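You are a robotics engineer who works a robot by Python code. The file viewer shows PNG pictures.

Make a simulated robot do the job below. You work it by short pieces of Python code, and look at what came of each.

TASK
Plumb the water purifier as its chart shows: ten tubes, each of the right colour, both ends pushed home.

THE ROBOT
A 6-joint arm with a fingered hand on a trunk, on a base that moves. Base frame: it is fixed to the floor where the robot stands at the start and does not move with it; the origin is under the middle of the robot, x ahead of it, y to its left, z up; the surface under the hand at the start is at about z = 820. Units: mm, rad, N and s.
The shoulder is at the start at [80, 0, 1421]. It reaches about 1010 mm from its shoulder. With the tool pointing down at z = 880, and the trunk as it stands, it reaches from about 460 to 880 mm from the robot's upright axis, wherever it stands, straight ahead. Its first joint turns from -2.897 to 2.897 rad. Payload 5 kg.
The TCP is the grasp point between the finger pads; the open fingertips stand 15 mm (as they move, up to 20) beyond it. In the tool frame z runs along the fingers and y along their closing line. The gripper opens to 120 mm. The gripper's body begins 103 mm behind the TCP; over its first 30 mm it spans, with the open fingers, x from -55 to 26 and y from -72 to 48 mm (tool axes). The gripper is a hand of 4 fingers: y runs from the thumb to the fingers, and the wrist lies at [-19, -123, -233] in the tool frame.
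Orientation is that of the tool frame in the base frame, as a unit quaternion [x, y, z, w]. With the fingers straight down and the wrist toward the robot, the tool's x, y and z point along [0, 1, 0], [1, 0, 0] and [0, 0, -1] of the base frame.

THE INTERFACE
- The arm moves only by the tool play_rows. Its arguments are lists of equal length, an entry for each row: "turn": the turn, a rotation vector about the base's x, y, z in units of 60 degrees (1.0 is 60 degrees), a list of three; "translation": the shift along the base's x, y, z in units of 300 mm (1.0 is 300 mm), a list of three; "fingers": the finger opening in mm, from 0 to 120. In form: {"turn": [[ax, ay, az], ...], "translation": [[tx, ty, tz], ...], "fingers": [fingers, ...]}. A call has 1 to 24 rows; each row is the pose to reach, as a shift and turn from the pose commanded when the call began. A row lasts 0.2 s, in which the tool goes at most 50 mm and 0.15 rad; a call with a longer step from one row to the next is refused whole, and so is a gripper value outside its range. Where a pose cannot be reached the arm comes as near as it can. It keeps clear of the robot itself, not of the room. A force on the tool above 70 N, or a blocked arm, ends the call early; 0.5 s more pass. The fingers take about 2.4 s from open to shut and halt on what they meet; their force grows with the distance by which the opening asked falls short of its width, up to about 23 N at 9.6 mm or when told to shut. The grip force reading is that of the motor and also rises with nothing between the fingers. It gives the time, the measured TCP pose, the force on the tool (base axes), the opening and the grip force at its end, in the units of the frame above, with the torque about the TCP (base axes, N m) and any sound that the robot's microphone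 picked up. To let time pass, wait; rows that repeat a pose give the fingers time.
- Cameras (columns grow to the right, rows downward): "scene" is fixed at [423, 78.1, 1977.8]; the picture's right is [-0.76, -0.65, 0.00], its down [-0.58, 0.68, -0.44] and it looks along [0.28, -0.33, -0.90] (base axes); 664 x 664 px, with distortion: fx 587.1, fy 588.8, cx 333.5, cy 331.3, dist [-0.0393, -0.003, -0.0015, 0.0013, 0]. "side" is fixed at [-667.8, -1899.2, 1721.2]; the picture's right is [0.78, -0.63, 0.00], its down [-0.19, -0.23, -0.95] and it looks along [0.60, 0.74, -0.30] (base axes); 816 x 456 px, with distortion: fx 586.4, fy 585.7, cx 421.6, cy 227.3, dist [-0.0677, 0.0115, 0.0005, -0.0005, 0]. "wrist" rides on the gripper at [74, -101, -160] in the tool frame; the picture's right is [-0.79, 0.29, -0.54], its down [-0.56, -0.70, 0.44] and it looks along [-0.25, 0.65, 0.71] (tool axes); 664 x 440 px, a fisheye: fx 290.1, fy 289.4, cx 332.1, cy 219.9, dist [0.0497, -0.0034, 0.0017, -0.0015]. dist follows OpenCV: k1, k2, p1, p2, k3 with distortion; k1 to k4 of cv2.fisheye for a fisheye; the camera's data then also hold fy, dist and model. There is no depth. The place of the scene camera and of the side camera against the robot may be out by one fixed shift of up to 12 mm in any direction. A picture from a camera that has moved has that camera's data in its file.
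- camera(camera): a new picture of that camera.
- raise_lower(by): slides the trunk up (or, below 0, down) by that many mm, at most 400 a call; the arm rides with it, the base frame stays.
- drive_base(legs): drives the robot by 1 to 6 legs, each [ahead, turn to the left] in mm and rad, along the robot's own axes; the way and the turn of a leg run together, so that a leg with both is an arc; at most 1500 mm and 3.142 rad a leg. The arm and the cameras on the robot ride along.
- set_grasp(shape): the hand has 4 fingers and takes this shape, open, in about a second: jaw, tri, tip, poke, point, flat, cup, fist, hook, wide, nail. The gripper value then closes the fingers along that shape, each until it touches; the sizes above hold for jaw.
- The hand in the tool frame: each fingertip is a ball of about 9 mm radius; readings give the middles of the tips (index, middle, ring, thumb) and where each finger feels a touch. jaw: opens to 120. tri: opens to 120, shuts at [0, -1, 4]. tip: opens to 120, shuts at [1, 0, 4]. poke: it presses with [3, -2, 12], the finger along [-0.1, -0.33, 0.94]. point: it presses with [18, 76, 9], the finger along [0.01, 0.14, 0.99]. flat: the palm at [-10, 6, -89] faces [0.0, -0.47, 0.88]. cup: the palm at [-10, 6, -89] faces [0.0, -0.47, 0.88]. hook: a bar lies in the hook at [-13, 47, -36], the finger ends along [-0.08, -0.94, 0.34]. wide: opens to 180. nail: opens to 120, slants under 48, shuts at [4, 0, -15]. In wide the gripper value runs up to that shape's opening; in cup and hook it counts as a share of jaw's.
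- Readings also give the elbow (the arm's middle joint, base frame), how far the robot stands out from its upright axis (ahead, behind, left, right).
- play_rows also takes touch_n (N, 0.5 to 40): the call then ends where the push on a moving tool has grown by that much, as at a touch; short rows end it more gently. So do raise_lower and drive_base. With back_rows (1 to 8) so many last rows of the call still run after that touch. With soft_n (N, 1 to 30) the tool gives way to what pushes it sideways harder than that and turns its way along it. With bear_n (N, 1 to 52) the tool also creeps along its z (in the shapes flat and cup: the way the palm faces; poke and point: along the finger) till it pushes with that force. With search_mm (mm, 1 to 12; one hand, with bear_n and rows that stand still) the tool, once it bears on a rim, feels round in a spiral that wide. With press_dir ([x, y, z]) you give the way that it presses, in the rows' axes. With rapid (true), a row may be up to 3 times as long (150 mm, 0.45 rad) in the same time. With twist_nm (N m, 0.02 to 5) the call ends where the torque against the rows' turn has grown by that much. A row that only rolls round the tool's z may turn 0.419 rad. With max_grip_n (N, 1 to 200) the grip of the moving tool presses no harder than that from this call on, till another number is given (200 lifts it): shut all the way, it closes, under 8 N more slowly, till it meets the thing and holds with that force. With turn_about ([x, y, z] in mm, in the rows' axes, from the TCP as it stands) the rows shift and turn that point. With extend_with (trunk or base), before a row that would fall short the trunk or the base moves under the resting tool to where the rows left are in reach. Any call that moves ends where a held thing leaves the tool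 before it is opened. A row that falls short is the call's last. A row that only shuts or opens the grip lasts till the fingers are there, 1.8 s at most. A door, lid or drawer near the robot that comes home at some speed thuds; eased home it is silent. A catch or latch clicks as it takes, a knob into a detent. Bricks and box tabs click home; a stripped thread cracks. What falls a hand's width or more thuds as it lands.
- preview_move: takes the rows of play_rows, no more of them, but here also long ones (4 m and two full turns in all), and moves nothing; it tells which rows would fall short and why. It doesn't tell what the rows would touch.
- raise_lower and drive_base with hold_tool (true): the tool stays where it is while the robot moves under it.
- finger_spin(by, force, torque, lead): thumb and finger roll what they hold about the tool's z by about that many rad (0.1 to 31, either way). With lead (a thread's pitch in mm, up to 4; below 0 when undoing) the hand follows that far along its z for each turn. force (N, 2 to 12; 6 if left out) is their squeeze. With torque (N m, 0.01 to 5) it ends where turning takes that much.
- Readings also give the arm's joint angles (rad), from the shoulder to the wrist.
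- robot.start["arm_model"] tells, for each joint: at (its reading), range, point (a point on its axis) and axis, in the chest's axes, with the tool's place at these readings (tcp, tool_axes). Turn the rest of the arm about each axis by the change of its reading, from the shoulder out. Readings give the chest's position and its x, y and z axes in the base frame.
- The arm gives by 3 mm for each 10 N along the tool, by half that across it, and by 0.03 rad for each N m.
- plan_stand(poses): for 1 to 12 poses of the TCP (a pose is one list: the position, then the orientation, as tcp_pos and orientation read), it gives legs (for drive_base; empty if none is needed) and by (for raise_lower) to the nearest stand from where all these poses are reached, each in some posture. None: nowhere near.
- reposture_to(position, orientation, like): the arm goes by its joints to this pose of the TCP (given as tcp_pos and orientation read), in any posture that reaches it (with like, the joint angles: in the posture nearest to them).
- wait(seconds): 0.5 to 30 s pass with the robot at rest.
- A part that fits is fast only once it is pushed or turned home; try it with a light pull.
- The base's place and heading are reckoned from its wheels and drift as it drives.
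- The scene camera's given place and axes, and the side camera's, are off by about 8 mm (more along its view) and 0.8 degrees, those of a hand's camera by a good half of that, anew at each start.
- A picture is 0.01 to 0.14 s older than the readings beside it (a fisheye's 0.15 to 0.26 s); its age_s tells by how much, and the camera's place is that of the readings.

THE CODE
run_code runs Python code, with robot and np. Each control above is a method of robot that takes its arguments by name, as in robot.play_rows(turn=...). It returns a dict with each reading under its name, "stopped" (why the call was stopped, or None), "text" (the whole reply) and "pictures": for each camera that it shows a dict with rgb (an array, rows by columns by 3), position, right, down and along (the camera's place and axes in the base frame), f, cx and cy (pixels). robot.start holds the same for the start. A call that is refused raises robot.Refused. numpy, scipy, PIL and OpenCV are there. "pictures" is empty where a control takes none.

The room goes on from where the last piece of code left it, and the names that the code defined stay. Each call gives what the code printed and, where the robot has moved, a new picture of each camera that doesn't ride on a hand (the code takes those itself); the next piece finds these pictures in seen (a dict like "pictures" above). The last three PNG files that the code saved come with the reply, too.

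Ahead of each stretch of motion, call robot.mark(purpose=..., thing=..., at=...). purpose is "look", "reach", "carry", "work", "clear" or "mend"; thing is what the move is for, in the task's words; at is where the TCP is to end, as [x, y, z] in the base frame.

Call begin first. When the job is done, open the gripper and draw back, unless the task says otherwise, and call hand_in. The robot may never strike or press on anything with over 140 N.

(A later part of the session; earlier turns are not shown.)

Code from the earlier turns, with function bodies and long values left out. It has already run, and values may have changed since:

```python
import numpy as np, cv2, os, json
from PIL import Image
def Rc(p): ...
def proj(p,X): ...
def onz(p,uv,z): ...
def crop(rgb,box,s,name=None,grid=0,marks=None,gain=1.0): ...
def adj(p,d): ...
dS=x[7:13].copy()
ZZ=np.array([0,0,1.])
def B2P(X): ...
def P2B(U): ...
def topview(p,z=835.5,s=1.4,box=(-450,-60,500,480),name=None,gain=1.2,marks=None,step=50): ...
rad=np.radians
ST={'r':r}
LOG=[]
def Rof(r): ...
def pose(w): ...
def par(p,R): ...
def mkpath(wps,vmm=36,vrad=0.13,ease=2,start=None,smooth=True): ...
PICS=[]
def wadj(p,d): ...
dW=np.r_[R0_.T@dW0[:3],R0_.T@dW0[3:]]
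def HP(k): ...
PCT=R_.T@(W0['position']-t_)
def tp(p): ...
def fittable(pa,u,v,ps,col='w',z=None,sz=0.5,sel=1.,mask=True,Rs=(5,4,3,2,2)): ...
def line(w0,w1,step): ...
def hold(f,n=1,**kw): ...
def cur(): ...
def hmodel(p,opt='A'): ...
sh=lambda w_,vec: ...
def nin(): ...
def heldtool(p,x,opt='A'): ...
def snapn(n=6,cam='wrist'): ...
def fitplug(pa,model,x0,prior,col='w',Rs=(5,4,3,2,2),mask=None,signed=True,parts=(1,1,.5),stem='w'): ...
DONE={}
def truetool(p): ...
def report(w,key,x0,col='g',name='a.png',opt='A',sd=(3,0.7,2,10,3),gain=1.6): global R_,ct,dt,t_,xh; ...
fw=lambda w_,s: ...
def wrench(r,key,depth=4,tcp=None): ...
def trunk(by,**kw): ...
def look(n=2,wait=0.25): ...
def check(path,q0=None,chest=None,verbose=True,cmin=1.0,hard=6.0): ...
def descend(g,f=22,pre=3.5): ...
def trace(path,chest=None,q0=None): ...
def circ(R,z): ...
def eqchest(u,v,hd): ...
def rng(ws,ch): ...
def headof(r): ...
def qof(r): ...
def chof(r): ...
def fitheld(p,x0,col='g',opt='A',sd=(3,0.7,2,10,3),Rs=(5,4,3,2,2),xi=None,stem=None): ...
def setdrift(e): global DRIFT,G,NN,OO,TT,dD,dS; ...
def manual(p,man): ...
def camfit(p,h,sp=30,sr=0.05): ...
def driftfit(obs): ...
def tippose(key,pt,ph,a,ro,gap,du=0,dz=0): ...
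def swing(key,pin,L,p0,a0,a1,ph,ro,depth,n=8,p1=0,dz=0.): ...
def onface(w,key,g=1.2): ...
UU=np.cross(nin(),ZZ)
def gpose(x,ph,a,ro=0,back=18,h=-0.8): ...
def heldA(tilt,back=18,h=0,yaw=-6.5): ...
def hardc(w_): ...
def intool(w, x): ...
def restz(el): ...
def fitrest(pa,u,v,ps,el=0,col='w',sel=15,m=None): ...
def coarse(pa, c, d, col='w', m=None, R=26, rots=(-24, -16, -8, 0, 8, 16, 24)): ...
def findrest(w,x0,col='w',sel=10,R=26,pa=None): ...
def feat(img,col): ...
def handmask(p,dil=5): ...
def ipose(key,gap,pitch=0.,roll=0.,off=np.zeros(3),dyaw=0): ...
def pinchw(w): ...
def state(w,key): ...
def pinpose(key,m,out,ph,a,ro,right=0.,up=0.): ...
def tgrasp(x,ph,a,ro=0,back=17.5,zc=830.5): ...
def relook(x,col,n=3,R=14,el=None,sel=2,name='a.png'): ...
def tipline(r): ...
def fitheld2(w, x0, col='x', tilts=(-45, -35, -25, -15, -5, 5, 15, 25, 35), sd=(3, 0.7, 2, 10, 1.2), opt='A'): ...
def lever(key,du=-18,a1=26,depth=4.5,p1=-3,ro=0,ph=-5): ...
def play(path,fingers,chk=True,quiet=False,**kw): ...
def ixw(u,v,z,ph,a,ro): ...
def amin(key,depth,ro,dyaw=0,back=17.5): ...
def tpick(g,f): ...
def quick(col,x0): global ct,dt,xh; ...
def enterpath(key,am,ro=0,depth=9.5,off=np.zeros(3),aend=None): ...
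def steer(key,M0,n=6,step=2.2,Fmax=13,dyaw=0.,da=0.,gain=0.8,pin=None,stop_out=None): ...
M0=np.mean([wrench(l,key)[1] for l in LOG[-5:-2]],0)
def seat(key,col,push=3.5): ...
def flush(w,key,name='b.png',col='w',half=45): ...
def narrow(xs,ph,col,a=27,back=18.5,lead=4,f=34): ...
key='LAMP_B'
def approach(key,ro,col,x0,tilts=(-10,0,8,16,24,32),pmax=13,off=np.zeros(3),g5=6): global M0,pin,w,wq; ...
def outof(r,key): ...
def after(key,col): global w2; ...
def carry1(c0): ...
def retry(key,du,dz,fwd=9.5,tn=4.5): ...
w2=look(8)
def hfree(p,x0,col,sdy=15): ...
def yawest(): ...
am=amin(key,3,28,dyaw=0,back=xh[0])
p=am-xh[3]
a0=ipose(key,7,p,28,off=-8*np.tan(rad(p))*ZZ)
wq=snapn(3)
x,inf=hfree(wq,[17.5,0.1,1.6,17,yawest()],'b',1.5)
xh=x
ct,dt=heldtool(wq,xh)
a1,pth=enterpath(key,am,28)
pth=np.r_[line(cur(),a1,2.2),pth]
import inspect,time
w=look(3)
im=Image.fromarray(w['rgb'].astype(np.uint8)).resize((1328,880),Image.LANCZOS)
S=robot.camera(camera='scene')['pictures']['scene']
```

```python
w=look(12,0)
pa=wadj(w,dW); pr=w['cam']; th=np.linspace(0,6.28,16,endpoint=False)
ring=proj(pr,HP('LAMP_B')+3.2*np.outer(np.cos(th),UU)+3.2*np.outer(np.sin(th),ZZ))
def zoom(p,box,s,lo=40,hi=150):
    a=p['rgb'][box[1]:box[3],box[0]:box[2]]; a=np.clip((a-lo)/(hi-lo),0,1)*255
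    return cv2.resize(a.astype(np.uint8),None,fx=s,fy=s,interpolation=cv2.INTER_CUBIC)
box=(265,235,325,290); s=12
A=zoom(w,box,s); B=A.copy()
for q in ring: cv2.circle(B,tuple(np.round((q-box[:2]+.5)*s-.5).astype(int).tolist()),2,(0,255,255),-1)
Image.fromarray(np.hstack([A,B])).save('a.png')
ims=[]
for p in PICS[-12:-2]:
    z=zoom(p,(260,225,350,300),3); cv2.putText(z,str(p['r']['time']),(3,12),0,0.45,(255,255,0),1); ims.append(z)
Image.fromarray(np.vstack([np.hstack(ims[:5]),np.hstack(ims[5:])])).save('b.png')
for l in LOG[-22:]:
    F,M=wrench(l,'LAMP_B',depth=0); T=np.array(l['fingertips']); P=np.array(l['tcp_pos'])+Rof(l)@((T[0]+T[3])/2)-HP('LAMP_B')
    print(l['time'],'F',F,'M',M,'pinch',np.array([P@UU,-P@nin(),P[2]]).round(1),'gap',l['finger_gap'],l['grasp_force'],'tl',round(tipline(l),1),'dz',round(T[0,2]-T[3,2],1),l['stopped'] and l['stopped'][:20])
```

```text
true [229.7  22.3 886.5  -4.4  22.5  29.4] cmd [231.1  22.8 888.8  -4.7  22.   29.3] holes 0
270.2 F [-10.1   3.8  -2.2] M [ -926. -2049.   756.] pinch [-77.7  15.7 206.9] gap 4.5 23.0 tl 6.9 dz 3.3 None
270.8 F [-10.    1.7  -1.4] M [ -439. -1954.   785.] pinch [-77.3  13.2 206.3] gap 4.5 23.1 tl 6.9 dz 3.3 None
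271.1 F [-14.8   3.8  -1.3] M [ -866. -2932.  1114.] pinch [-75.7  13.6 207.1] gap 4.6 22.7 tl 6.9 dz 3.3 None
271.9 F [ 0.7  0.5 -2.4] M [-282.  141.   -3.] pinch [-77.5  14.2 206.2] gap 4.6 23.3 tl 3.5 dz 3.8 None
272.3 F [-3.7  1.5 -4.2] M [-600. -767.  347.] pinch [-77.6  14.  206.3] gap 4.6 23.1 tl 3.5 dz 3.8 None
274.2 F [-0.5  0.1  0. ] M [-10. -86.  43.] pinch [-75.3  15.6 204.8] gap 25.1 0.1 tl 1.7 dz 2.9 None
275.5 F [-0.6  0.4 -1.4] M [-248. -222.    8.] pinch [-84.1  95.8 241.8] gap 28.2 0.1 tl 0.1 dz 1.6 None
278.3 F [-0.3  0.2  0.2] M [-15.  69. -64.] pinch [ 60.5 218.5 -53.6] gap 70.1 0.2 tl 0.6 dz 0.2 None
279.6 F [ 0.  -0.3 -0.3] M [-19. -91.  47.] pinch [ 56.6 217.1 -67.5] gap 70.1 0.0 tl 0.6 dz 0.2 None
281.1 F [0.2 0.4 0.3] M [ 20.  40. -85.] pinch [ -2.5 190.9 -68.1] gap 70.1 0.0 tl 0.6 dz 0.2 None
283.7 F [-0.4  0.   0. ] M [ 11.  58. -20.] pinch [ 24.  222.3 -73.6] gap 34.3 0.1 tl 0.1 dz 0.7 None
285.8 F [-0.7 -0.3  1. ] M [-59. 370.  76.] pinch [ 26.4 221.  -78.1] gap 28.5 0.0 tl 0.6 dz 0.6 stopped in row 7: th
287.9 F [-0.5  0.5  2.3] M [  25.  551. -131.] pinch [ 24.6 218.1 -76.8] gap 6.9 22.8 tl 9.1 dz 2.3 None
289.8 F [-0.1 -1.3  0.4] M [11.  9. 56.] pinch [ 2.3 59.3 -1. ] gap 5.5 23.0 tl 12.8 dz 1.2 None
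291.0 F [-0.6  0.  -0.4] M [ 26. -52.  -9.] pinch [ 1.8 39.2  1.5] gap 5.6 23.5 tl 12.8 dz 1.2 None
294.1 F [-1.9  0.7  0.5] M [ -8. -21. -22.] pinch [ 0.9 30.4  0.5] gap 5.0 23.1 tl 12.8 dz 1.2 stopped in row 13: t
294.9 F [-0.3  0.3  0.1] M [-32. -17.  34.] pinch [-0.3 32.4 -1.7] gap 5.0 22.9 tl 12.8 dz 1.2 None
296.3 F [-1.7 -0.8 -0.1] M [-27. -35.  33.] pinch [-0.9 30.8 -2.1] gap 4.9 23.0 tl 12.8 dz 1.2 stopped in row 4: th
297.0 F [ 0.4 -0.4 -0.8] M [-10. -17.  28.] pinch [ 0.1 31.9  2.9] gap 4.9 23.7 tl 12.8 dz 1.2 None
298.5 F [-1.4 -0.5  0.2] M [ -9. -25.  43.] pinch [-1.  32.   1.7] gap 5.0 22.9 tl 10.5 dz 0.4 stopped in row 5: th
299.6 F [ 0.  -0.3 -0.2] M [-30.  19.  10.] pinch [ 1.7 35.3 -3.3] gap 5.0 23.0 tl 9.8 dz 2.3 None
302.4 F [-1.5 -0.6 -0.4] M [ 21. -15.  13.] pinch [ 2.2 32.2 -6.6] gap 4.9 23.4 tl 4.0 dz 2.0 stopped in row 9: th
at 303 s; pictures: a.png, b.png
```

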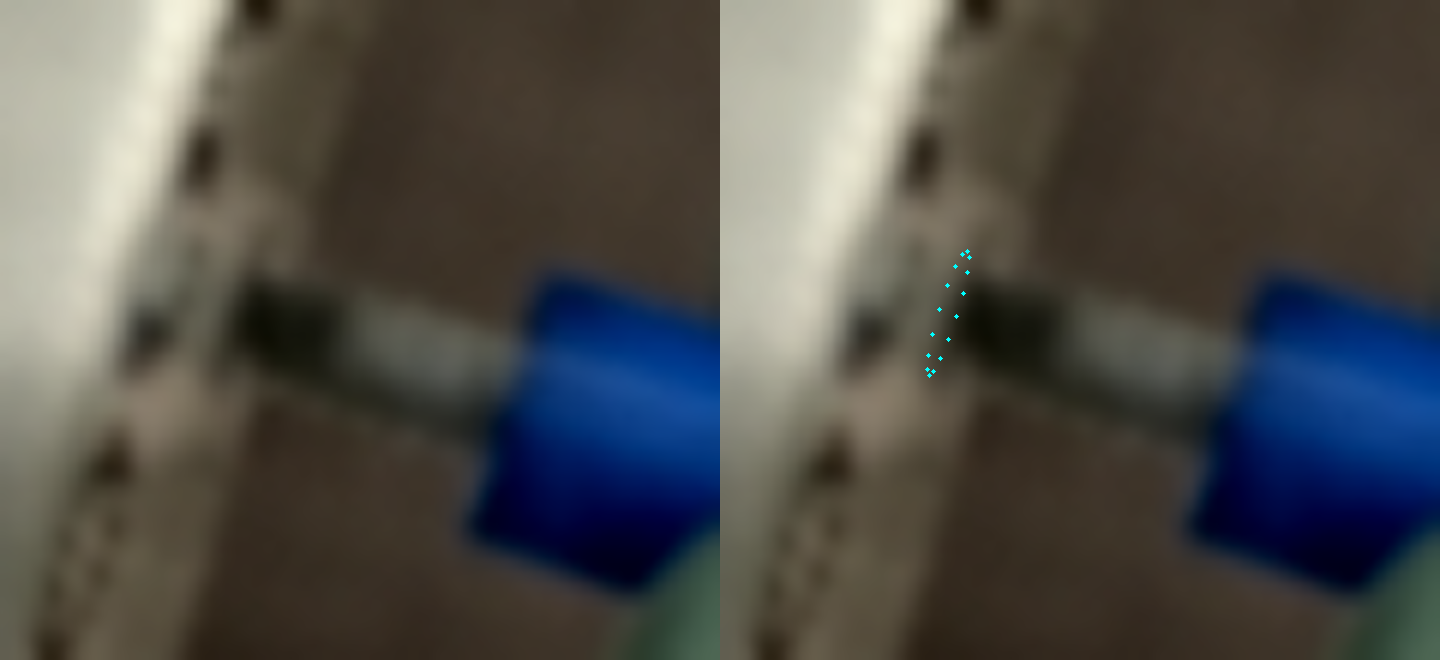

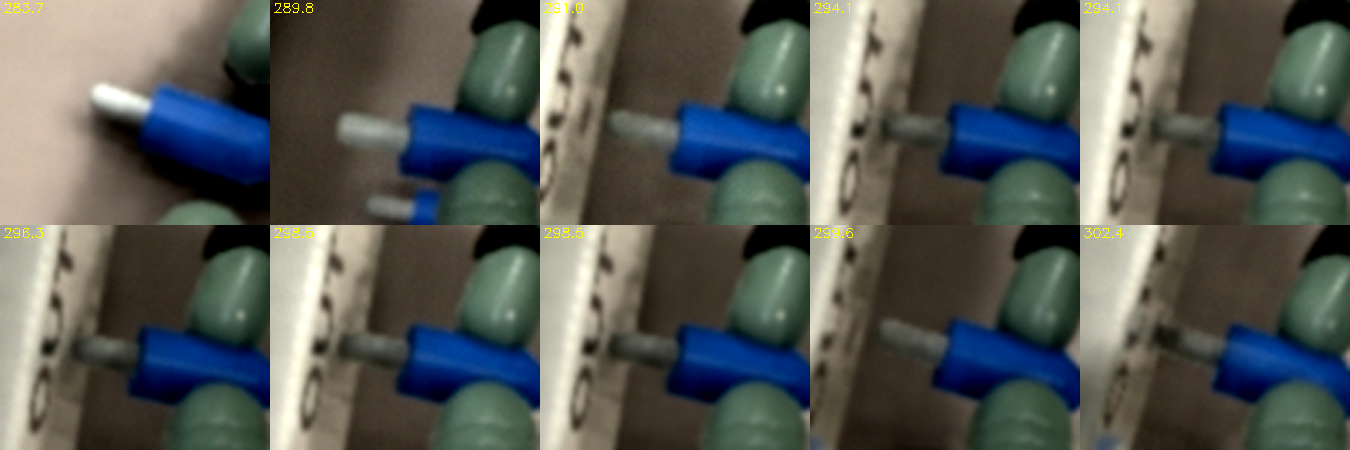

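```python
key='LAMP_B'
sel=[p for p in PICS[-14:] if p['r']['time']>289]
seen_t=set(); SEL=[]
for p in sel[::-1]:
    if p['r']['time'] in seen_t: continue
    seen_t.add(p['r']['time']); SEL.append(p)
SEL=SEL[::-1]
for p in SEL:
    pa=wadj(p,dW); f=hmodel(p); t,R=tp(p); tt,Rt=truetool(p)
    print('t',p['r']['time'],'tl',round(tipline(p['r']),1),'true-read',(B2P(tt)-B2P(t)).round(1), 'mid',np.mean(np.array(p['r']['fingertips'])[[0,3]],0).round(1))
    for yw,sdy in ((-13,.1),(-10,.1),(-7,.1),(-4,.1),(-9,15)):
        x0=np.array([17,0.3,2.5,16 if p['r']['time']<299 else 12,yw])
        best=None
        for t0 in (8,14,20):
            xi=x0.copy(); xi[3]=t0
            x,inf=fitplug(pa,f,xi,lambda x:1.5*(x-x0)/np.array([3,0.7,3,25,sdy]),col='b',stem='g',mask=handmask(p,3),Rs=(4,3,2,2),parts=(.6,1,.0))
            sc=inf['W']*(1-inf['rms']**2/1.5)
            if best is None or sc>best[0]: best=(sc,x,inf)
        _,x,inf=best; c,d=heldtool(p,x); tip=c+13.8*d
        print('   ',x.round(1),inf['rms'],inf['W'],'tip tool',tip.round(1),'tip true',(B2P(tt+Rt@tip)-B2P(HP(key))).round(1),'read',(B2P(t+R@tip)-B2P(HP(key))).round(1),'pitch',round((Rt@d)[2]*57.3,1))
```

```text
t 289.8 tl 12.8 true-read [-1.7 -1.1  0.1] mid [  4.9  -2.8 -15.8]
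    [ 17.4   0.5   2.6  20.  -13. ] 0.61 72.0 tip tool [32.6 -9.3 -2.9] tip true [-2.3 27.7  0.9] read [-0.4 28.8  0.9] pitch 8.3
    [ 17.9   0.4   2.5  24.9 -10. ] 0.55 71.0 tip tool [32.2 -7.8 -0.5] tip true [-2.1 27.2 -1.9] read [-0.2 28.3 -2. ] pitch 2.8
    [17.7  0.4  2.6 29.5 -7. ] 0.63 70.0 tip tool [30.9 -6.1  1.8] tip true [-1.8 27.5 -5. ] read [ 0.  28.6 -5.1] pitch -2.6
    [17.7  0.4  2.6 34.1 -4. ] 0.67 69.0 tip tool [29.5 -4.5  4. ] tip true [-1.6 28.  -8.1] read [ 0.2 29.  -8.1] pitch -8.1
    [ 18.    0.4   2.3  22.4 -11.8] 0.51 73.0 tip tool [32.8 -8.8 -1.8] tip true [-2.3 27.1 -0.2] read [-0.4 28.2 -0.2] pitch 5.8
t 291.0 tl 12.8 true-read [-0.9 -1.5 -0.1] mid [  4.9  -2.8 -15.8]
    [ 17.8   0.5   2.1  19.8 -13. ] 0.5 71.0 tip tool [33.2 -9.4 -3.4] tip true [-0.5  7.2  4.5] read [0.5 8.7 4.5] pitch 11.3
    [ 18.2   0.4   1.9  25.  -10. ] 0.47 71.0 tip tool [32.6 -7.9 -0.7] tip true [-0.3  6.5  1.4] read [0.6 8.  1.4] pitch 5.4
    [18.   0.4  2.  29.3 -7. ] 0.51 69.0 tip tool [31.5 -6.3  1.4] tip true [-0.   6.7 -1.5] read [ 0.9  8.2 -1.5] pitch 0.3
    [18.   0.3  2.1 33.8 -4. ] 0.55 69.0 tip tool [30.1 -4.6  3.6] tip true [ 0.2  7.  -4.5] read [ 1.2  8.5 -4.5] pitch -5.0
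    [ 18.1   0.4   2.   22.8 -11.4] 0.46 72.0 tip tool [32.9 -8.6 -1.9] tip true [-0.4  6.7  2.8] read [0.6 8.2 2.8] pitch 8.0
t 294.1 tl 12.8 true-read [-0.6  0.  -1. ] mid [  4.9  -2.8 -15.8]
    [ 17.2   0.5   2.5  18.4 -13. ] 0.5 67.0 tip tool [32.8 -9.3 -3.9] tip true [0.6 0.3 3.6] read [1.3 0.3 4.6] pitch 13.7
    [ 17.9   0.4   2.2  24.2 -10. ] 0.49 67.0 tip tool [32.4 -7.8 -1. ] tip true [ 0.7 -0.7  0.5] read [ 1.4 -0.7  1.5] pitch 7.4
    [17.7  0.4  2.4 28.5 -7. ] 0.54 68.0 tip tool [31.2 -6.1  1.2] tip true [ 1.  -0.6 -2.5] read [ 1.7 -0.6 -1.5] pitch 2.3
    [17.8  0.4  2.3 33.  -4. ] 0.58 67.0 tip tool [30.  -4.5  3.3] tip true [ 1.3 -0.5 -5.4] read [ 1.9 -0.4 -4.4] pitch -3.1
    [ 17.5   0.5   2.4  21.5 -11.5] 0.51 68.0 tip tool [32.6 -8.5 -2.4] tip true [ 0.6 -0.2  2. ] read [ 1.3 -0.2  3. ] pitch 10.4
t 296.3 tl 12.8 true-read [-2.4 -2.1 -1.6] mid [  4.9  -2.8 -15.8]
    [ 17.3   0.5   2.4  16.8 -13. ] 0.47 67.0 tip tool [33.2 -9.2 -4.7] tip true [-0.5  0.4  2.4] read [1.8 2.5 4. ] pitch 15.3
    [ 17.9   0.5   2.2  22.5 -10. ] 0.46 68.0 tip tool [32.9 -7.8 -1.9] tip true [-0.4 -0.6 -0.7] read [2.  1.5 0.9] pitch 9.1
    [17.8  0.4  2.2 26.9 -7. ] 0.47 67.0 tip tool [31.9 -6.2  0.4] tip true [-0.1 -0.7 -3.7] read [ 2.2  1.3 -2.1] pitch 3.8
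    [17.9  0.4  2.3 31.6 -4. ] 0.47 67.0 tip tool [30.6 -4.5  2.7] tip true [ 0.1 -0.6 -6.7] read [ 2.4  1.5 -5.1] pitch -1.7
    [18.   0.5  2.2 23.1 -9.7] 0.47 68.0 tip tool [32.8 -7.6 -1.5] tip true [-0.3 -0.7 -1.1] read [2.  1.3 0.5] pitch 8.4
t 298.5 tl 10.5 true-read [-1.9 -1.7 -1.7] mid [  5.4  -2.9 -15.4]
    [ 16.7   0.5   2.3  13.3 -13. ] 0.41 66.0 tip tool [33.8 -9.2 -6.3] tip true [0.1 1.5 7.8] read [1.9 3.1 9.5] pitch 18.1
    [ 17.3   0.5   2.2  19.2 -10. ] 0.42 67.0 tip tool [33.6 -7.8 -3.3] tip true [0.2 0.3 4.7] read [2.1 1.9 6.4] pitch 11.8
    [17.6  0.5  2.1 24.3 -7. ] 0.43 67.0 tip tool [33.  -6.3 -0.7] tip true [ 0.4 -0.3  1.7] read [2.3 1.4 3.4] pitch 6.0
    [17.5  0.5  2.1 28.7 -4. ] 0.47 67.0 tip tool [31.8 -4.6  1.5] tip true [ 0.7 -0.2 -1.3] read [2.5 1.5 0.4] pitch 0.7
    [ 16.9   0.6   2.3  14.8 -12.2] 0.42 67.0 tip tool [33.8 -8.8 -5.5] tip true [0.1 1.2 7. ] read [2.  2.8 8.7] pitch 16.5
t 299.6 tl 9.8 true-read [-0.7 -1.3 -0.2] mid [  6.1  -3.4 -15.2]
    [ 16.5   0.6   2.1   6.4 -13. ] 0.54 68.0 tip tool [35.2 -9.6 -9.9] tip true [1.8 7.5 3.6] read [2.5 8.8 3.7] pitch 18.9
    [ 16.8   0.6   2.1  11.6 -10. ] 0.5 68.0 tip tool [35.2 -8.1 -7.2] tip true [2.  6.5 0.6] read [2.7 7.8 0.8] pitch 13.2
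    [17.3  0.5  1.9 17.3 -7. ] 0.46 69.0 tip tool [35.  -6.6 -4.2] tip true [ 2.1  5.6 -2.6] read [ 2.8  6.9 -2.4] pitch 6.9
    [17.5  0.4  1.8 22.1 -4. ] 0.46 69.0 tip tool [34.4 -5.1 -1.8] tip true [ 2.3  5.3 -5.4] read [ 2.9  6.6 -5.3] pitch 1.3
    [17.7  0.5  1.8 21.1 -4.9] 0.45 69.0 tip tool [34.7 -5.6 -2.3] tip true [ 2.2  5.2 -4.7] read [ 2.8  6.5 -4.6] pitch 2.6
t 302.4 tl 4.0 true-read [-1.  -1.2  0.1] mid [  3.8  -2.1 -14.9]
    [ 15.6   0.3   3.7   3.3 -13. ] 0.4 61.0 tip tool [32.3 -8.4 -9.5] tip true [ 0.2  3.3 -0.7] read [ 1.3  4.5 -0.9] pitch 22.3
    [ 16.1   0.4   3.8   8.6 -10. ] 0.38 62.0 tip tool [32.4 -6.9 -6.7] tip true [ 0.4  2.2 -3.7] read [ 1.4  3.3 -3.8] pitch 16.7
    [16.7  0.4  3.8 14.1 -7. ] 0.38 62.0 tip tool [32.3 -5.4 -3.9] tip true [ 0.5  1.1 -6.7] read [ 1.5  2.3 -6.8] pitch 10.6
    [17.4  0.3  3.6 19.6 -4. ] 0.37 63.0 tip tool [32.  -4.  -1.1] tip true [ 0.5  0.4 -9.8] read [ 1.5  1.5 -9.9] pitch 4.4
    [17.2  0.4  3.7 17.4 -5.3] 0.38 63.0 tip tool [32.2 -4.6 -2.2] tip true [ 0.4  0.6 -8.6] read [ 1.5  1.8 -8.7] pitch 6.9
at 303 s; pictures: none, as the robot has not moved
```

```python
for p in SEL:
    t,R=tp(p); print(p['r']['time'],(B2P(t)-B2P(np.array(p['r']['tcp_pos']))).round(1),par(t,R).round(1))
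```

```text
289.8 [ 0.5  0.5 -0.3] [232.1  50.7 892.6  -6.   22.9  27.7]
291.0 [-0.5  0.7 -1.2] [230.8  29.9 894.3  -8.5  25.8  28. ]
294.1 [ 0.2  0.5 -1. ] [230.7  20.3 893.6  -9.3  27.5  28.1]
296.3 [2.1 2.2 0.1] [230.8  22.4 892.1  -9.3  27.4  28.1]
298.5 [1.5 0.7 0.4] [230.2  22.7 896.2  -9.3  27.3  28.1]
299.6 [-0.6  2.6 -0.9] [230.6  30.5 889.5  -8.2  21.3  28.7]
302.4 [-0.4  0.7 -2.4] [230.7  23.5 886.4  -4.5  22.3  29.3]
at 303 s; pictures: none, as the robot has not moved
```

```python
key='LAMP_B'; p=SEL[-1]
xh=np.array([17.2,0.4,3.7,17.4,-5.3]); ct,dt=heldtool(p,xh); ray=ct-PCT; ray/=np.linalg.norm(ray); ct=ct-1.0*ray
c0=w['true'].copy(); c0[2]=887.1; ST['cmd']=c0
t,R=pose(c0); tip=t+R@(ct+13.8*dt); off=B2P(tip)-B2P(HP(key)); D=R@dt; print('tip',off.round(1),'yaw',D@UU*57.3,'pitch',D[2]*57.3)
a1=sh(c0,-2.0*nin()+2.0*ZZ); a2=sh(c0,-3.5*nin()+(-off[2]-0.5)*ZZ-off[0]*UU)
print(hardc(a1),hardc(a2),hardc(fw(a2,12)),hardc(fw(a2,18)))
robot.mark(purpose='mend',thing='blue tube plug into LAMP OUT',at=P2B(fw(a2,14)[:3]).tolist())
r=play([a1,a2],0,chk=False)
M0=wrench(r,key)[1]
wq=look(4,0.3)
x,inf=hfree(wq,[17.2,0.3,3,17,-5.3],'b')
report(wq,key,x,col='b',sd=(3,0.7,3,15,2)); print(wq['r']['fingertips'],tipline(wq['r']), par(*tp(wq)).round(1), B2P(wq['r']['tcp_pos']).round(1))
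```

```text
tip [ 0.4  0.6 -6.9] yaw 2.083600419268537 pitch 6.976162492832252
12.942802976729869 14.4416686870164 2.4417100592492016 -3.5582692546343946
t303.5 at [230.   24.4 893.9  -4.7  22.   29.3] F [ 0.2 -0.5  0.2] gap 4.9 grip 23.3 tips [4.8, 11.4, -13.9] [2.1, -15.8, -16.1] touch [[2.8, 5.7, -12.7], None, None, [3.1, -9.2, -12.4]] {'stops so far': '1, the hardest at 90 N'}
true [229.3  24.1 892.8  -4.4  22.1  29.1] cmd [229.2  25.8 893.5  -4.4  22.5  29.4] holes 1
[17.6  0.5  3.8 16.5 -6.5] 0.37 74.0 [0.5 0.4 0.7 4.4 2.4]
held [17.59  0.64  4.03 16.82 -6.41] 0.39 77.0 | tip-hole (u,v,z) [-0.5  2.3 -2.1] yaw,pitch 1.1 7.7
[[4.8, 11.4, -13.9], [-10.9, -2.2, -69.5], [-33.3, -6.2, -76.7], [2.1, -15.8, -16.1]] 5.668877979589722 [231.   23.8 892.2  -4.4  22.2  29.2] [230.   24.4 893.9]
at 304 s; pictures: scene, side, a.png
```

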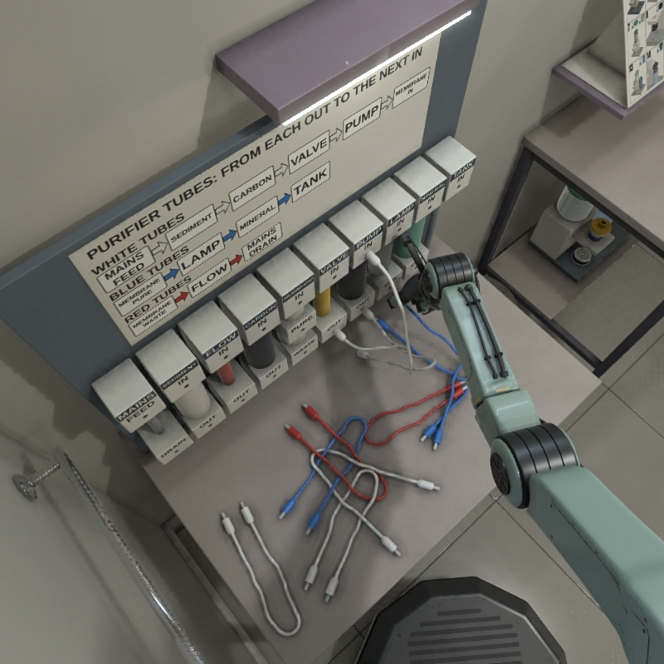

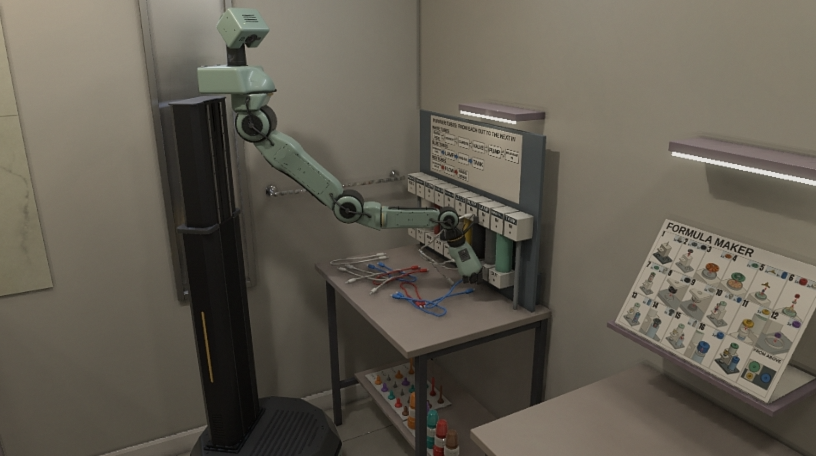

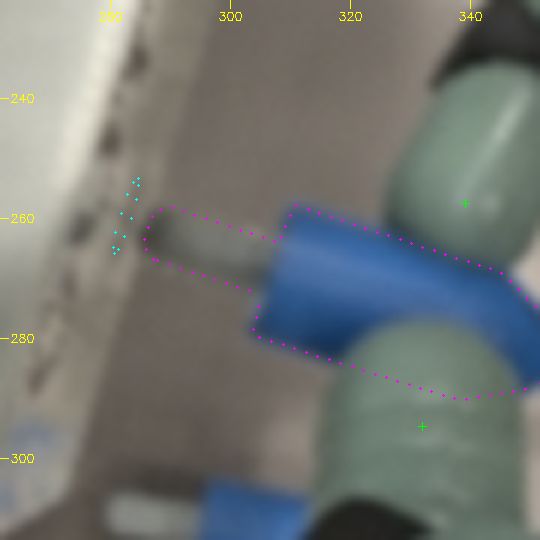

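```python
c0=wq['true'].copy(); c0[2]=893.5; ST['cmd']=c0; pin=ct-xh[0]*dt
print('am',amin(key,3,29,back=xh[0]),amin(key,9.5,29,back=xh[0]),amin(key,14,29,back=xh[0]))
a1,pth=enterpath(key,xh[3]+7.5,29)
print(c0.round(1),a1.round(1)); print(pth.round(1)); print([round(hardc(x),1) for x in pth])
```

```text
am 26 28 30
[229.3  24.1 893.5  -4.4  22.1  29.1] [230.3  24.5 894.6  -3.3  21.8  29.5]
[[230.3  23.5 894.8  -3.3  21.8  29.5]
 [230.3  22.5 894.9  -3.3  21.8  29.5]
 [230.3  21.5 895.   -3.3  21.8  29.5]
 [230.3  20.5 895.2  -3.3  21.8  29.5]
 [230.3  19.5 895.3  -3.3  21.8  29.5]
 [230.4  18.7 896.   -3.4  22.8  29.5]
 [230.4  17.9 896.7  -3.5  23.7  29.5]
 [230.4  17.1 897.4  -3.6  24.6  29.5]
 [230.5  16.3 898.1  -3.7  25.5  29.5]
 [230.5  15.5 898.8  -3.8  26.5  29.5]
 [230.5  14.5 899.   -3.9  26.8  29.5]
 [230.6  13.5 899.1  -4.   27.2  29.5]
 [230.6  12.5 899.3  -4.2  27.6  29.5]
 [230.6  11.5 899.4  -4.3  28.   29.5]]
[np.float64(10.2), np.float64(9.2), np.float64(8.2), np.float64(7.2), np.float64(6.2), np.float64(8.3), np.float64(10.5), np.float64(12.7), np.float64(14.8), np.float64(17.0), np.float64(17.2), np.float64(17.4), np.float64(17.7), np.float64(17.9)]
at 304 s; pictures: none, as the robot has not moved
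```

```python
robot.mark(purpose='work',thing='blue tube plug into LAMP OUT',at=P2B(pth[-1][:3]).tolist())
r=play(np.r_[[a1],pth],0,touch_n=6,chk=False); F,M=wrench(r,key); print('F',F,'M',M-M0,'out',outof(r,key),'L',xh[0]+13.8,r['stopped'])
after(key,'b')
```

```text
t307.0 at [232.6  13.1 898.1  -4.5  28.   30. ] F [ 0.3  3.8 -2.7] gap 4.2 grip 23.3 tips [4.8, 11.4, -13.9] [0.2, -15.4, -15.6] touch [[2.6, 5.2, -11.1], None, None, [2.3, -9.7, -12.2]] {'stops so far': '1, the hardest at 90 N'}
F [-3.8 -0.3 -2.7] M [-11.  20. -91.] out 25.1 L 31.389438959360554 None
true [231.3  13.6 898.   -3.9  28.   29.8] cmd [230.6  11.5 899.4  -4.3  28.   29.5] holes 1
pinch-hole (right,out,up) [ 1.9 25.6  1.6] tipline 9.7
at 307 s; pictures: scene, side, b.png
```

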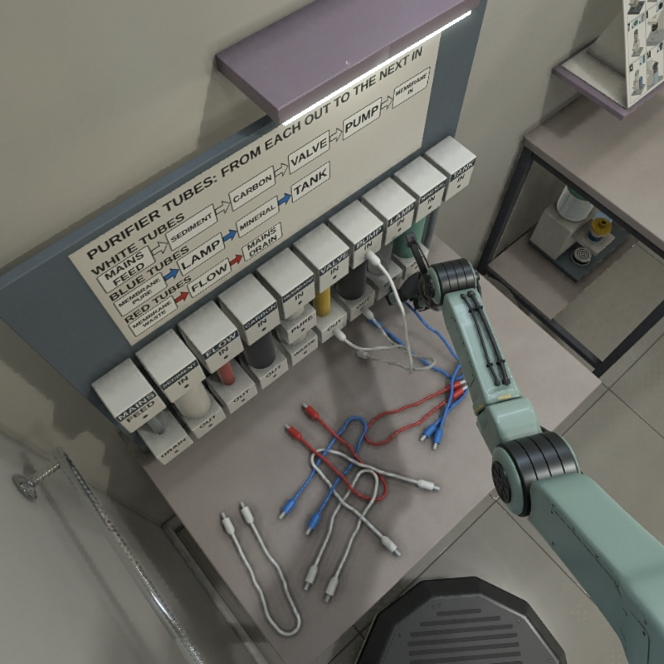

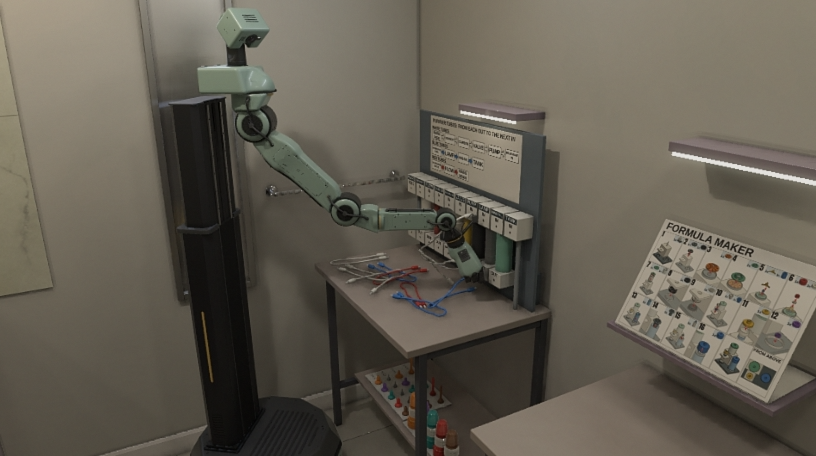

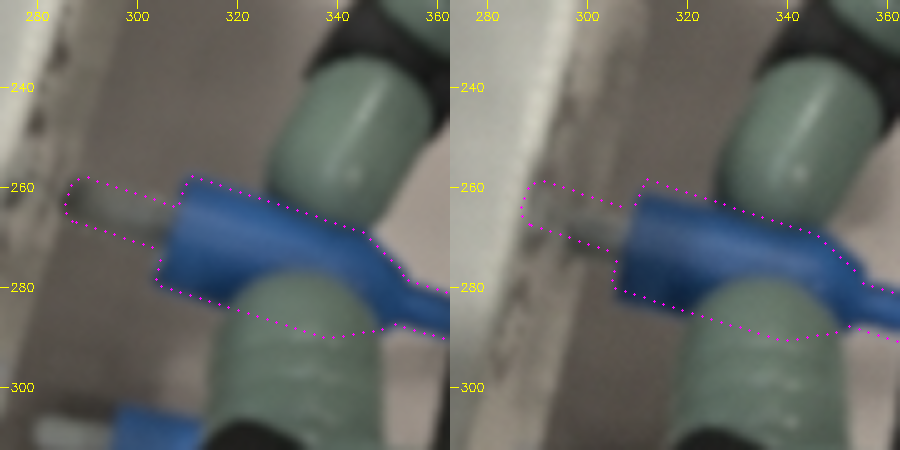

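```python
r=steer(key,M0,n=6,step=2.5,Fmax=17,pin=pin,stop_out=17.5)
```

```text
t307.5 du -1.1 dz 0.3 s 2.5 -> F [-5.3 -0.9 -3.2] M [  30.   34. -105.] out 24.8 gap 4.4 grip 22.9 tl 10 
t308.0 du -1.2 dz 0.5 s 2.5 -> F [-7.8 -3.8 -3.3] M [ 31.  77. -92.] out 23.8 gap 5.0 grip 22.1 tl 10 
t308.6 du -1.1 dz 1.0 s 2.5 -> F [-10.4  -3.7  -4.4] M [-19.  46. -67.] out 21.8 gap 5.0 grip 22.4 tl 9 
t309.3 du -0.8 dz 0.6 s 2.5 -> F [-12.4  -6.1  -4.2] M [-35.  99.   0.] out 21.1 gap 5.4 grip 23.1 tl 12 
t309.8 du 0.0 dz 1.2 s 2.3 -> F [-9.9 -5.9 -4.4] M [  4.  47. -51.] out 16.3 gap 5.3 grip 23.5 tl 12 snap
at 310 s; pictures: scene, side
```

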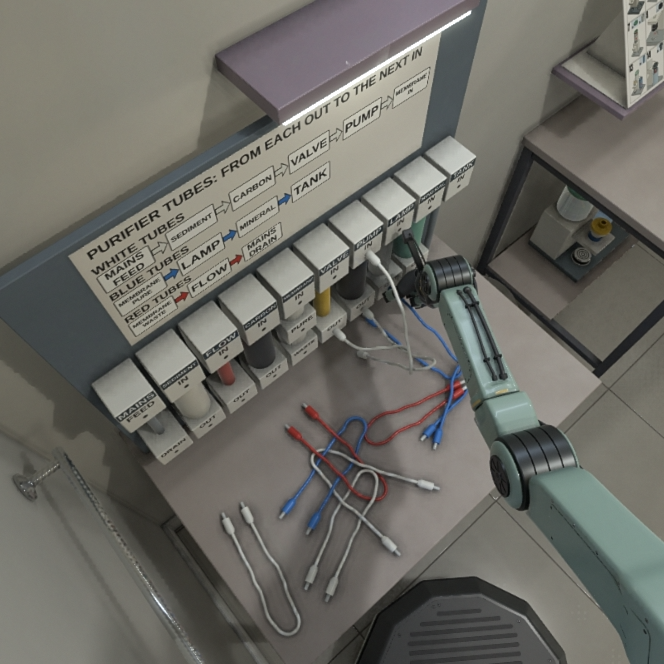

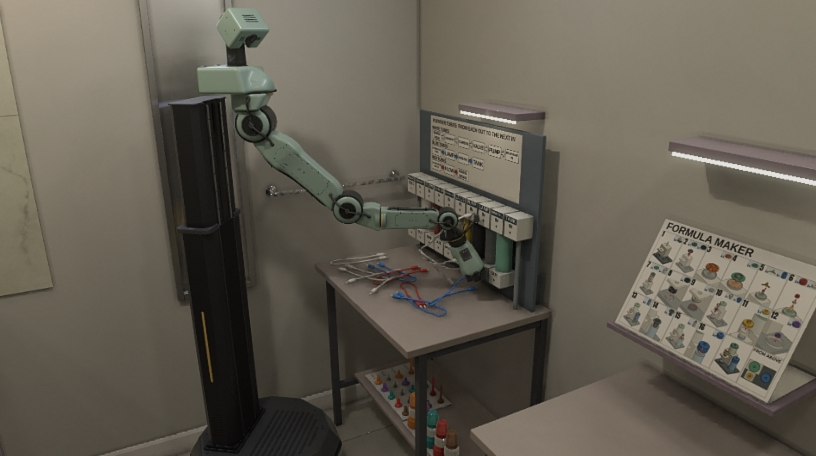

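```python
def seat(key,col,push=2.5,f=24):
    c0=cur(); F=wrench(ST['r'],key)[0]; lat=0.25*(F[1]*np.cross(ZZ,nin())+F[2]*ZZ); c0=sh(c0,lat)
    push=min(push,max(0,(16+F[0])*0.47))
    r=play([fw(c0,push)],0,chk=False); F=wrench(r,key)[0][0]
    b=push+F*0.47-4.5   # unloaded place, then about 5 N of pull
    r=play([fw(c0,(push+b)/2),fw(c0,b)],0,chk=False); Fp=wrench(r,key)[0][0]; o=outof(r,key)
    r=play([fw(c0,b+0.45*max(Fp,0))],f,chk=False); r=hold(f,1); DONE[key]=col; print(key,'pushed',F,'pulled',Fp,'out at pull',o); return r
r=seat('LAMP_B','b')
w=look(2); flush(w,'LAMP_B',col='b'); Image.fromarray(w['rgb'].astype(np.uint8)).resize((1328,880),Image.LANCZOS).save('a.png')
```

```text
t310.4 at [232.1   2.6 900.6  -4.8  28.   30.2] F [ 4.2 13.8 -3.2] gap 5.2 grip 24.0 tips [4.5, 10.8, -14.7] [-1.0, -14.6, -16.8] touch [[3.3, 5.6, -9.4], None, None, [-0.9, -7.5, -15.0]] {'stops so far': '1, the hardest at 90 N'}
t311.1 at [232.2   4.5 901.2  -4.7  28.3  30. ] F [ 7.4 -5.3 -4.1] gap 4.0 grip 22.7 tips [4.5, 10.8, -14.7] [-0.2, -14.3, -15.8] touch [[4.1, 4.3, -9.0], None, None, [-1.0, -7.9, -14.5]] {'stops so far': '1, the hardest at 90 N'}
t311.7 at [230.1   5.7 904.3  -4.5  28.3  30.1] F [ 3.6 -1.1 -0.1] gap 6.3 grip 0.1 tips [4.8, 13.1, -13.6] [0.3, -16.0, -16.5] touch [[2.8, 6.8, -11.3], None, None, None] {'stops so far': '1, the hardest at 90 N'}
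t312.4 at [228.7   4.9 901.3  -4.4  28.1  30.1] F [ 0.2 -0.6  0. ] mean [ 1.  -0.2 -0.3] gap 25.8 grip 0.1 tips [3.2, 23.3, -15.7] [0.9, -21.9, -16.0] {'stops so far': '1, the hardest at 90 N'}
LAMP_B pushed -13.7 pulled 5.3 out at pull 17.2
true [226.9   5.7 900.9  -4.3  28.5  30. ] cmd [227.8   5.2 901.9  -4.3  28.   29.5] holes 0
LAMP_B shoulder stands out by 0.9 [-0.2  0.9 -0.2 -1.2  0.5] 0.42 72.0
at 312 s; pictures: scene, side, b.png, a.png
```

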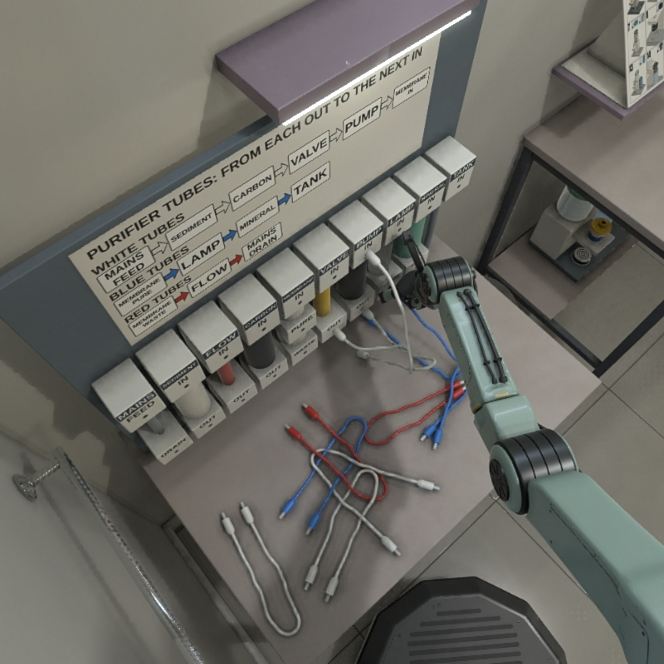

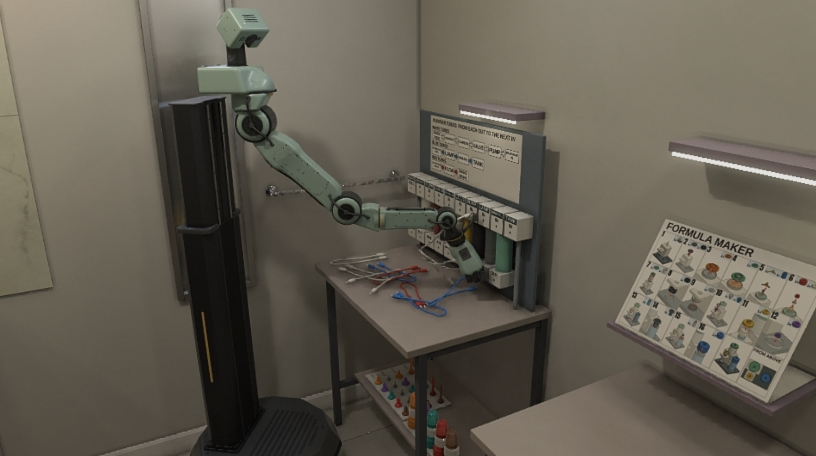

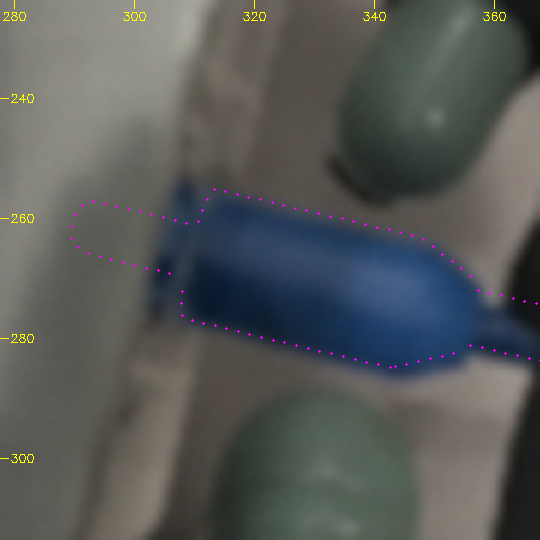

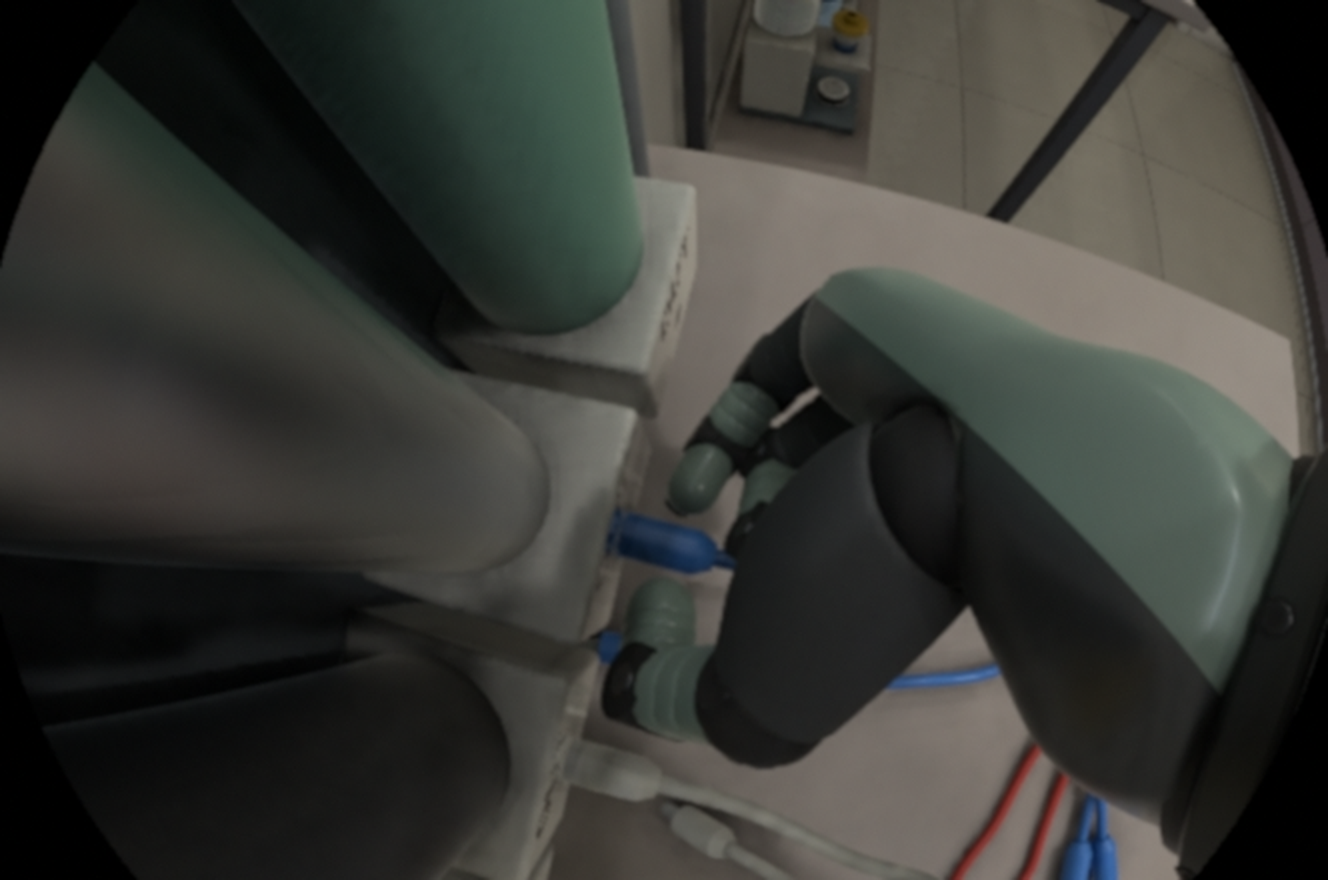

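```python
S=snapn(8,'scene'); print(S.keys(), dS if 'dS' in globals() else None)
Sa=adj(S,dS); topview(Sa,z=828,s=1.5,box=(-400,-60,460,440),name='a.png')
pa=w['cam']
for px in [(300,324),(310,325),(446,342),(498,336),(335,405),(360,421)]:
    print(px,[B2P(onz(pa,np.array(px,float),z))[0].round(0) for z in (827,)])
Image.fromarray(crop(S['rgb'],(320,270,490,420),6,gain=1.3)).save('b.png')
```

```text
dict_keys(['position', 'right', 'down', 'along', 'f', 'cx', 'cy', 'fy', 'dist', 'model', 'age_s', 'rgb', 'r', 'var', 'posvar']) [-13.62   3.48  -5.66  -0.01  -0.01   0.01]
Traceback (most recent call last):
  File "code170", line 5, in <module>
    print(px,[B2P(onz(pa,np.array(px,float),z))[0].round(0) for z in (827,)])
                  ~~~^^^^^^^^^^^^^^^^^^^^^^^^^
  File "code2", line 31, in onz
    d=ray(p,uv); return p['position']+d*((z-p['position'][2])/d[:,2])[:,None]
TypeError: 'numpy.ndarray' object is not callable
at 312 s; pictures: a.png
```

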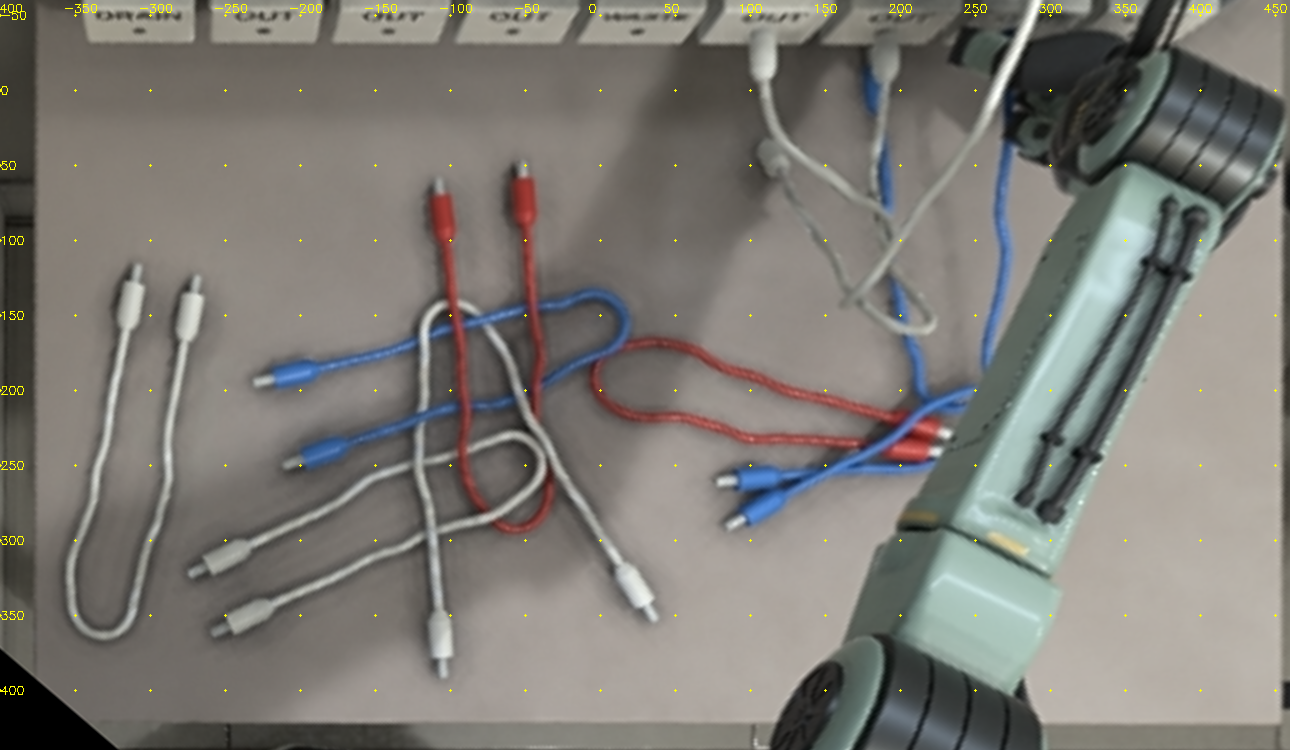

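```python
def ray(p,uv):
    uv=np.atleast_2d(np.array(uv,float)); K=np.array([[p['f'],0,p['cx']],[0,p['fy'],p['cy']],[0,0,1.]])
    if p['model']=='fisheye':
        xy=(uv-[p['cx'],p['cy']])/[p['f'],p['fy']]; td=np.hypot(*xy.T)+1e-12; k=p['dist']; th=td.copy()
        for i in range(20): th=td/(1+k[0]*th**2+k[1]*th**4+k[2]*th**6+k[3]*th**8)
        C=np.c_[xy/td[:,None]*np.sin(th)[:,None],np.cos(th)]
    else:
        xy=cv2.undistortPoints(uv.reshape(-1,1,2),K,np.array(p['dist'],float)).reshape(-1,2); C=np.c_[xy,np.ones(len(xy))]; C/=np.linalg.norm(C,axis=1)[:,None]
    return C@Rc(p)
for q in (pa,Sa):
    u_=np.array([[100,120.],[400,300]]); print(proj(q,q['position']+200*ray(q,u_)))
for px in [(300,324),(310,325),(446,342),(498,336),(335,405),(360,421)]:
    print(px,[B2P(onz(pa,np.array(px,float),z))[0].round(0) for z in (827,)])
Image.fromarray(crop(S['rgb'],(320,270,490,420),6,gain=1.3)).save('b.png')
x,inf=fittable(Sa,180,-15,3,col='b',mask=False); print(x,inf['rms'])
import dis; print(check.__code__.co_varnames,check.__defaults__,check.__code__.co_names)
```

```text
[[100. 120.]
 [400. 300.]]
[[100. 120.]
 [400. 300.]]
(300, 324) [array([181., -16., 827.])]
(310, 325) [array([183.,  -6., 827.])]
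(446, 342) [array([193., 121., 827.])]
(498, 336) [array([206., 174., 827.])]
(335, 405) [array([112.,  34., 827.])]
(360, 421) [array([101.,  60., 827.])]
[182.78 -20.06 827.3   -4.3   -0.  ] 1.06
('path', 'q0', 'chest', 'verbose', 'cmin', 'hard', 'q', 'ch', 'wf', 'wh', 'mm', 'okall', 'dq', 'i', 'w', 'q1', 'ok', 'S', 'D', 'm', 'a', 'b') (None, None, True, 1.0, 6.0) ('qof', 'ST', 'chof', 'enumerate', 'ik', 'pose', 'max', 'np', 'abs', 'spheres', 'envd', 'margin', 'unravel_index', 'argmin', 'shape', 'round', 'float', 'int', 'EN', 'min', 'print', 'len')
at 312 s; pictures: b.png
```

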